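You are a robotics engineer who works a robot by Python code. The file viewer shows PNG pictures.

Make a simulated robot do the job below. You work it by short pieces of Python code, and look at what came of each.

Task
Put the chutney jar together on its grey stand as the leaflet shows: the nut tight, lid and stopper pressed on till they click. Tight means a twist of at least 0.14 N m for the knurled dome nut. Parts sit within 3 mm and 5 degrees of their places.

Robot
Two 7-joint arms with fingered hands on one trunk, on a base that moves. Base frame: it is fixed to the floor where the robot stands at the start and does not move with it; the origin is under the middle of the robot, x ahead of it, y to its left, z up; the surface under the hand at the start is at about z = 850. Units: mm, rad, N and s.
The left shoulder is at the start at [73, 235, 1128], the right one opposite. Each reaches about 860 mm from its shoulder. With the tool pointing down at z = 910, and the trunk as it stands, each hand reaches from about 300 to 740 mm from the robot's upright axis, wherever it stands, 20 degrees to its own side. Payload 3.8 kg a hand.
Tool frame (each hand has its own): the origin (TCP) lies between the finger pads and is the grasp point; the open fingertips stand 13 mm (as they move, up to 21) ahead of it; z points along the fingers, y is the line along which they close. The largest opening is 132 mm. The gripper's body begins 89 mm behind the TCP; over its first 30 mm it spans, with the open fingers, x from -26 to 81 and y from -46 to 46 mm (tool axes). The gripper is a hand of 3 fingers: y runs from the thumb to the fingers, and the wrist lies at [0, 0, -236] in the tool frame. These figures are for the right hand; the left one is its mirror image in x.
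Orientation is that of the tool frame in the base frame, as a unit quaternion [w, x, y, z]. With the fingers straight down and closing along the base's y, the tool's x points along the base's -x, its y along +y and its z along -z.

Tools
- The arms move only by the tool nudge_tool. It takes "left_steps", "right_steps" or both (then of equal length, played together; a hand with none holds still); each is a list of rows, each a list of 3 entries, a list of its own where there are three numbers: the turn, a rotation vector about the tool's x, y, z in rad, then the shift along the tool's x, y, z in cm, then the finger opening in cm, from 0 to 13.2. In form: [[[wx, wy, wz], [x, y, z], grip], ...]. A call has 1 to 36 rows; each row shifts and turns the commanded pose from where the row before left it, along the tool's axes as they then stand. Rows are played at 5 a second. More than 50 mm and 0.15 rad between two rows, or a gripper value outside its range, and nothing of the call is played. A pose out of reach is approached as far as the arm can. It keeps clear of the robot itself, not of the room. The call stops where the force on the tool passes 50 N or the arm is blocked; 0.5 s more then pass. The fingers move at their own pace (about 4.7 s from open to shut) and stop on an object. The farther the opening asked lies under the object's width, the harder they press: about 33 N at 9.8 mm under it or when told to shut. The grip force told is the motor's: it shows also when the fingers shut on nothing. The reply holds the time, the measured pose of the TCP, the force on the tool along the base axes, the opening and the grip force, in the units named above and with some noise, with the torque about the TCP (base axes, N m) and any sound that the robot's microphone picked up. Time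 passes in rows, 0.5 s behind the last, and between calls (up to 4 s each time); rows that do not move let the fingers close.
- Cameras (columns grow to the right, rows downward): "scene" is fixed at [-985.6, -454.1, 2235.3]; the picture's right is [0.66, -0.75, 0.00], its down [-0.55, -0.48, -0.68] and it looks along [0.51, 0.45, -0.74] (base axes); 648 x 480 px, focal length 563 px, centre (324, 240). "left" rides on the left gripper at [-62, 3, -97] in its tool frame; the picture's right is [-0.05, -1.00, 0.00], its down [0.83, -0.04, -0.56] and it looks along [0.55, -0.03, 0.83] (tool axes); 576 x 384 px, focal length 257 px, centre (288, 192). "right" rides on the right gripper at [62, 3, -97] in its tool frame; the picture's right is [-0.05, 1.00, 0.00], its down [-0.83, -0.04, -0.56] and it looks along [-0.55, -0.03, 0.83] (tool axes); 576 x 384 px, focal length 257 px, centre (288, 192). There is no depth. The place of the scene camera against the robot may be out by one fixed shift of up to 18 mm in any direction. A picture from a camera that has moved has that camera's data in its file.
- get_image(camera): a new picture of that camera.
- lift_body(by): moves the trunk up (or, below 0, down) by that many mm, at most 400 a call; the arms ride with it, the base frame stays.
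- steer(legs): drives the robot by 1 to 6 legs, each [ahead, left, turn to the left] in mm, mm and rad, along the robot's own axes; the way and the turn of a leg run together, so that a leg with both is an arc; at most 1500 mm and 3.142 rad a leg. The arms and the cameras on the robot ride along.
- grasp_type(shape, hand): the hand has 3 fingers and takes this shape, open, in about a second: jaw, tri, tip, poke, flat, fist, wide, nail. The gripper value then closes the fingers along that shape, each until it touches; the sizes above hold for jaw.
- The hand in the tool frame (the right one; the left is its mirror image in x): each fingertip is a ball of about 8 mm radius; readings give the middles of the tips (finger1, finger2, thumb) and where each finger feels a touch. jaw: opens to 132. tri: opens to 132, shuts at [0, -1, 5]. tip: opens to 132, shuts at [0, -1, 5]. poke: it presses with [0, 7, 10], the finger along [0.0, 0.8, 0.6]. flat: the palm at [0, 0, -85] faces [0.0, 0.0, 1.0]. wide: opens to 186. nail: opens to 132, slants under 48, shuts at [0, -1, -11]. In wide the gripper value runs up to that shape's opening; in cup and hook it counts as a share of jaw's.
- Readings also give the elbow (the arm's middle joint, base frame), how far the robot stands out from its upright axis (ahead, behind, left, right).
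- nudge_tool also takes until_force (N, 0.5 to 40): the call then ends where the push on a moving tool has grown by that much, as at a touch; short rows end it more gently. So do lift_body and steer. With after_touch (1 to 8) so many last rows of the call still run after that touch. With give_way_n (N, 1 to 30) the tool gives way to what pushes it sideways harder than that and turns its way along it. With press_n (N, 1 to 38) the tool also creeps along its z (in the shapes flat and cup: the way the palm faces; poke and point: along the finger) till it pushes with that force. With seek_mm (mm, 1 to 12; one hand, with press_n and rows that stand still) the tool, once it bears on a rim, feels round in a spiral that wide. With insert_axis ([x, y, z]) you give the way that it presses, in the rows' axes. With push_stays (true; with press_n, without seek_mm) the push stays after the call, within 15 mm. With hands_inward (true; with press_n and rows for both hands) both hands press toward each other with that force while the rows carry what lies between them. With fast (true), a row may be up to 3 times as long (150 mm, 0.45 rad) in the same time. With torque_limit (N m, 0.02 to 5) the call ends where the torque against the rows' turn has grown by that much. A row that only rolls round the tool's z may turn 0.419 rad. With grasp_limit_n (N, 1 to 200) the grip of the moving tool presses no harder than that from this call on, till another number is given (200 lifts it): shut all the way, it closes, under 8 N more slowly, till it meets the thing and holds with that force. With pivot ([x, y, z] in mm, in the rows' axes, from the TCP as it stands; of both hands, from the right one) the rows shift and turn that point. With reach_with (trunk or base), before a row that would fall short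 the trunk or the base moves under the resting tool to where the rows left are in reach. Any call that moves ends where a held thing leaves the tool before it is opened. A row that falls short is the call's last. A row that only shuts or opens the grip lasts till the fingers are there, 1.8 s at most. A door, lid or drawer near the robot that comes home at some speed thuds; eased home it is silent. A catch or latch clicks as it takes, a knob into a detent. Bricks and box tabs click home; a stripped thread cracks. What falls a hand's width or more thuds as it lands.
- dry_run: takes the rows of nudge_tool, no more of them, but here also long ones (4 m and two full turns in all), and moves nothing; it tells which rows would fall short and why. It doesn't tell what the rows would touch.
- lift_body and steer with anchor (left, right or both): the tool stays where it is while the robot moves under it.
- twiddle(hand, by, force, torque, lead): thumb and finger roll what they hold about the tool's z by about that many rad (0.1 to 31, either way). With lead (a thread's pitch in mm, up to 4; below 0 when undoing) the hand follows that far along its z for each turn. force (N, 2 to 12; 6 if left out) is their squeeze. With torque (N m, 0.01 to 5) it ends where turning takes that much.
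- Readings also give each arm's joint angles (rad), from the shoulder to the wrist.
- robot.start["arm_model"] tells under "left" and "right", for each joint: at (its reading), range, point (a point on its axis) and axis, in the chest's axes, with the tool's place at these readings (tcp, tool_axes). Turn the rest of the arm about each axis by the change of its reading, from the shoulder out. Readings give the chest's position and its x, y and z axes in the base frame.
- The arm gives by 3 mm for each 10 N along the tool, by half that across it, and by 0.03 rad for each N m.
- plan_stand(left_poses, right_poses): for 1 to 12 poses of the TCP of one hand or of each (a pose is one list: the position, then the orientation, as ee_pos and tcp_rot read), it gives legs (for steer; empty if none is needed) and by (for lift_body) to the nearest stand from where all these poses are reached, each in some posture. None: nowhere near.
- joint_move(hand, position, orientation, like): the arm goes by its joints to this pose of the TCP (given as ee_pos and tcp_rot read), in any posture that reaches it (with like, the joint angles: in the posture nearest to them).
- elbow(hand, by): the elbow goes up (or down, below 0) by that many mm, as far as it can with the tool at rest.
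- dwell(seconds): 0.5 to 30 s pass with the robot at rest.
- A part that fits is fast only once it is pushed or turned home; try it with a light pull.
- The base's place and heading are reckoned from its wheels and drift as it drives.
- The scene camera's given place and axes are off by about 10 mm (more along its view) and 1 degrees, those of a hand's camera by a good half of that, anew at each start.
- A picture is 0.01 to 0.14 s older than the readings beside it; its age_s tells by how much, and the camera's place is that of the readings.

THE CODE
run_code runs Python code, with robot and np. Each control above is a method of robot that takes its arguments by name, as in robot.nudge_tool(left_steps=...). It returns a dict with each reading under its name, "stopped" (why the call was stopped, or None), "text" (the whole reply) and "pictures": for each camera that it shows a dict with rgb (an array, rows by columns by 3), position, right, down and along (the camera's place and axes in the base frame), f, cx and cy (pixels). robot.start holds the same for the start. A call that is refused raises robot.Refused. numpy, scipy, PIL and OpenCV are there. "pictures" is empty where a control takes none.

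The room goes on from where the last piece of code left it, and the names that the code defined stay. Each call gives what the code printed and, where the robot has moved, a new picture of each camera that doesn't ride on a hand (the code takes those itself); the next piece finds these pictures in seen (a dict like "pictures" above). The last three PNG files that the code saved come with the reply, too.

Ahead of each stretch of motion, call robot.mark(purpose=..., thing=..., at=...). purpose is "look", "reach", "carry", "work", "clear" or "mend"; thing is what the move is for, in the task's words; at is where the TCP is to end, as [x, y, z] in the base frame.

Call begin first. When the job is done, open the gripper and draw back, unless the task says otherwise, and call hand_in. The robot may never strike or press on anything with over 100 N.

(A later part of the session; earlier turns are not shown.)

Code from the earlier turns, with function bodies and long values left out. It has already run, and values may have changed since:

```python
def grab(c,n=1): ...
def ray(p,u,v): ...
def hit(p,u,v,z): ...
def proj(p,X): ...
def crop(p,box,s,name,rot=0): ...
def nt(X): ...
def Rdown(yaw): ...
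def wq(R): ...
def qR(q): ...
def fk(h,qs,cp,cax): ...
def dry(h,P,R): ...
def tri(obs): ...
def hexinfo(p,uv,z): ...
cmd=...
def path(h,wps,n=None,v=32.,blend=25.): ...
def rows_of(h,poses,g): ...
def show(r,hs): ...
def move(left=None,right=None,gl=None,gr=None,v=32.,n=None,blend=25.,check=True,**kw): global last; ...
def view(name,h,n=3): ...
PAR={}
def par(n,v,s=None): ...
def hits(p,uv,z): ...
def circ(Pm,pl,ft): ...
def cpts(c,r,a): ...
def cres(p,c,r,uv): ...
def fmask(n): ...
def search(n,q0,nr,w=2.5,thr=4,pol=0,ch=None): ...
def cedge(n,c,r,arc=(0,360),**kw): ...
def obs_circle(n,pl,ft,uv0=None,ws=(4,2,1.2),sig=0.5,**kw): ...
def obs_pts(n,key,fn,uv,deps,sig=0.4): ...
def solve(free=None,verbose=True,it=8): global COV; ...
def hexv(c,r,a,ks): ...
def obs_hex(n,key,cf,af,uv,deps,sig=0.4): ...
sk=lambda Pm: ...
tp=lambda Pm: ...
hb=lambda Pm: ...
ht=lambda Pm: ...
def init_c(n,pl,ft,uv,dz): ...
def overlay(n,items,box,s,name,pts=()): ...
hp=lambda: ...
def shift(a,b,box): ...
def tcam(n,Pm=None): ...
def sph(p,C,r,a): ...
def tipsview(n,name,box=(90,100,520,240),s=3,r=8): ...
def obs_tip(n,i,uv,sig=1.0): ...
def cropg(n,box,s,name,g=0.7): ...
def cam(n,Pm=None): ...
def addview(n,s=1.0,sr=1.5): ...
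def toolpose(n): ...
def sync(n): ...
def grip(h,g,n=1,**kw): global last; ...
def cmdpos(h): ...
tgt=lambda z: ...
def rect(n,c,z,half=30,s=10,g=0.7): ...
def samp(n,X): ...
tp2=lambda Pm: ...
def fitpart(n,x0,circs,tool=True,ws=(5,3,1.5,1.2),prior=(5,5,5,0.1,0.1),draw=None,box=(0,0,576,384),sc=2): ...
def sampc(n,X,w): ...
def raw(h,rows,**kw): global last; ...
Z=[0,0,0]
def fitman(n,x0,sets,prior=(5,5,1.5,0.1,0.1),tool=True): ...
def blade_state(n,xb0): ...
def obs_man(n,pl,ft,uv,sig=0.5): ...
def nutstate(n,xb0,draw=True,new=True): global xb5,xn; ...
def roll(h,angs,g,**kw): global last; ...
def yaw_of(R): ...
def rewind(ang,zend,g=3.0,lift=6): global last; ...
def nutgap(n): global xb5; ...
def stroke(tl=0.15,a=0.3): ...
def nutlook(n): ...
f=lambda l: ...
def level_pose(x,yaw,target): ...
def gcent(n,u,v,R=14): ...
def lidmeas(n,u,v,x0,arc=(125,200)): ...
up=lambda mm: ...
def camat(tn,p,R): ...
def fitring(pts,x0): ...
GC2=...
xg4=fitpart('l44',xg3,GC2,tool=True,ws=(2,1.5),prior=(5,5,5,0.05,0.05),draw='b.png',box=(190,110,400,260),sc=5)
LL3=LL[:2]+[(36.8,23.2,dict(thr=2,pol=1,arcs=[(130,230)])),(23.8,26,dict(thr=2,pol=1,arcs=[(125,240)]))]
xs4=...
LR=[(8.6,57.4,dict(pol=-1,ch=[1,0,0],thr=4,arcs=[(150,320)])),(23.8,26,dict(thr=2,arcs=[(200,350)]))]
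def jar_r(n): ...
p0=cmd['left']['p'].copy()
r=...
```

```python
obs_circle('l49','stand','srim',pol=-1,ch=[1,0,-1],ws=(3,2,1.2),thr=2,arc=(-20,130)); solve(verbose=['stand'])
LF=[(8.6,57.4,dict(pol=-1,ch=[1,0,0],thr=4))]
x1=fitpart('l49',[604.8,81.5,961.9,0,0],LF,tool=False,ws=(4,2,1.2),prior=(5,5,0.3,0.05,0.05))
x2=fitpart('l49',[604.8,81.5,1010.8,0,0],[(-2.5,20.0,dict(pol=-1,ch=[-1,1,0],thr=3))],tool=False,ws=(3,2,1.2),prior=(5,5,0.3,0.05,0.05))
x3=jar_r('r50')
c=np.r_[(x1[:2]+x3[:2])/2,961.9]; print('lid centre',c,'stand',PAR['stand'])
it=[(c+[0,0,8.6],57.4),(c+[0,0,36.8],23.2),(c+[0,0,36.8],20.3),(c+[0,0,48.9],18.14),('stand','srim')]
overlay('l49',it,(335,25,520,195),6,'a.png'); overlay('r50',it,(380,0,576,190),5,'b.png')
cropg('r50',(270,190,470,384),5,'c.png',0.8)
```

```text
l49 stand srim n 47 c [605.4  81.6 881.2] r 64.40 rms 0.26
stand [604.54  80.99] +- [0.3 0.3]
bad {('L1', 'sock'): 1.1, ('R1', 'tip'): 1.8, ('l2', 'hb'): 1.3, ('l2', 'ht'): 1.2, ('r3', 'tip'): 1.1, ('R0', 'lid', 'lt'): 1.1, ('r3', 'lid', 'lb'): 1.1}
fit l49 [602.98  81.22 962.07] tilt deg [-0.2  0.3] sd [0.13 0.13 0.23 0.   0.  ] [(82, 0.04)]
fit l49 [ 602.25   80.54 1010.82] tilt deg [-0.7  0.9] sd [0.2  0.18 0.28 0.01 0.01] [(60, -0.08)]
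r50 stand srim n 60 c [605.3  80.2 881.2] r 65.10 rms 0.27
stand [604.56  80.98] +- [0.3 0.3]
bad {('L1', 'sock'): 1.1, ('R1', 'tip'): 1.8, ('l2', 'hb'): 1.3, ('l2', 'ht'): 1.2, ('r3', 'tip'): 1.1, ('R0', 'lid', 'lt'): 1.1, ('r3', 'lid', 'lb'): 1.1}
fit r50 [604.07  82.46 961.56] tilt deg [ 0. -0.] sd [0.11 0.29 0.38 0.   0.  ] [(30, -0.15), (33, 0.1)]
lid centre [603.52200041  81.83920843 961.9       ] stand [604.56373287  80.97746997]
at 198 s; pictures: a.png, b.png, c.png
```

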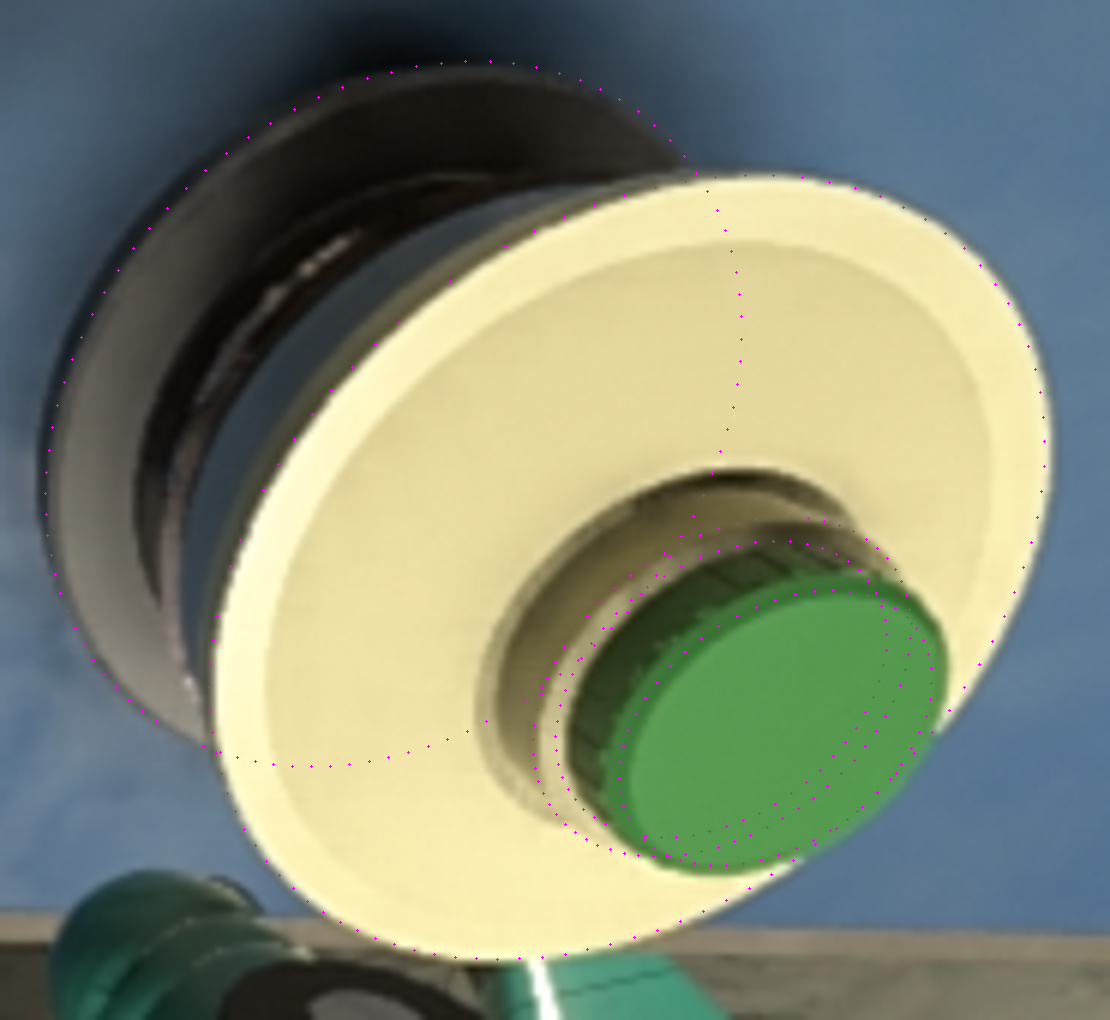

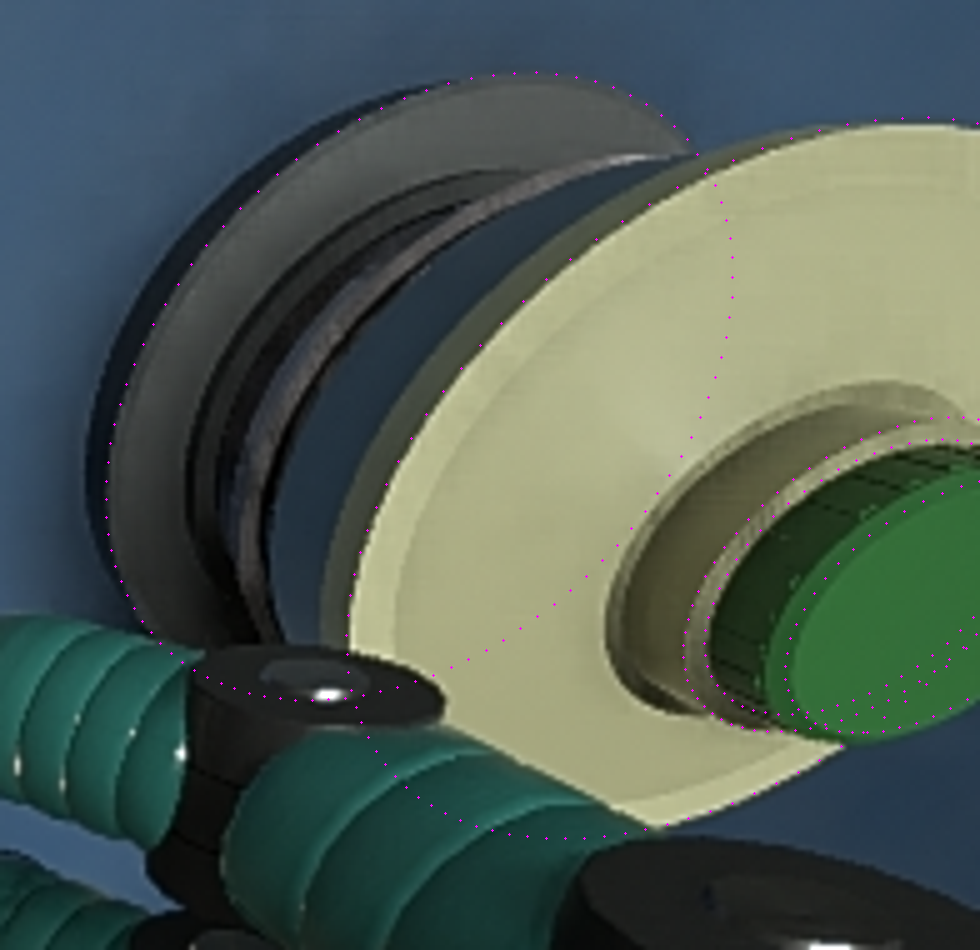

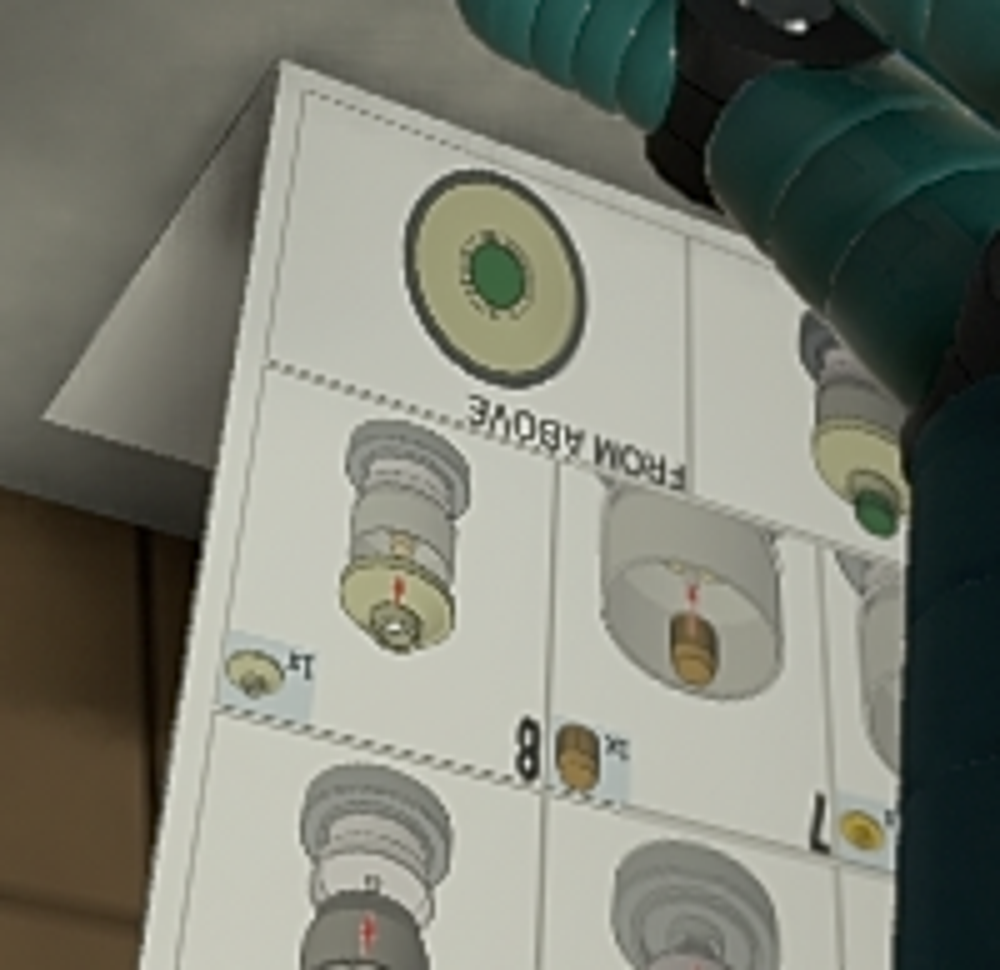

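Request:
hand_in()

```text
Handed in.
```

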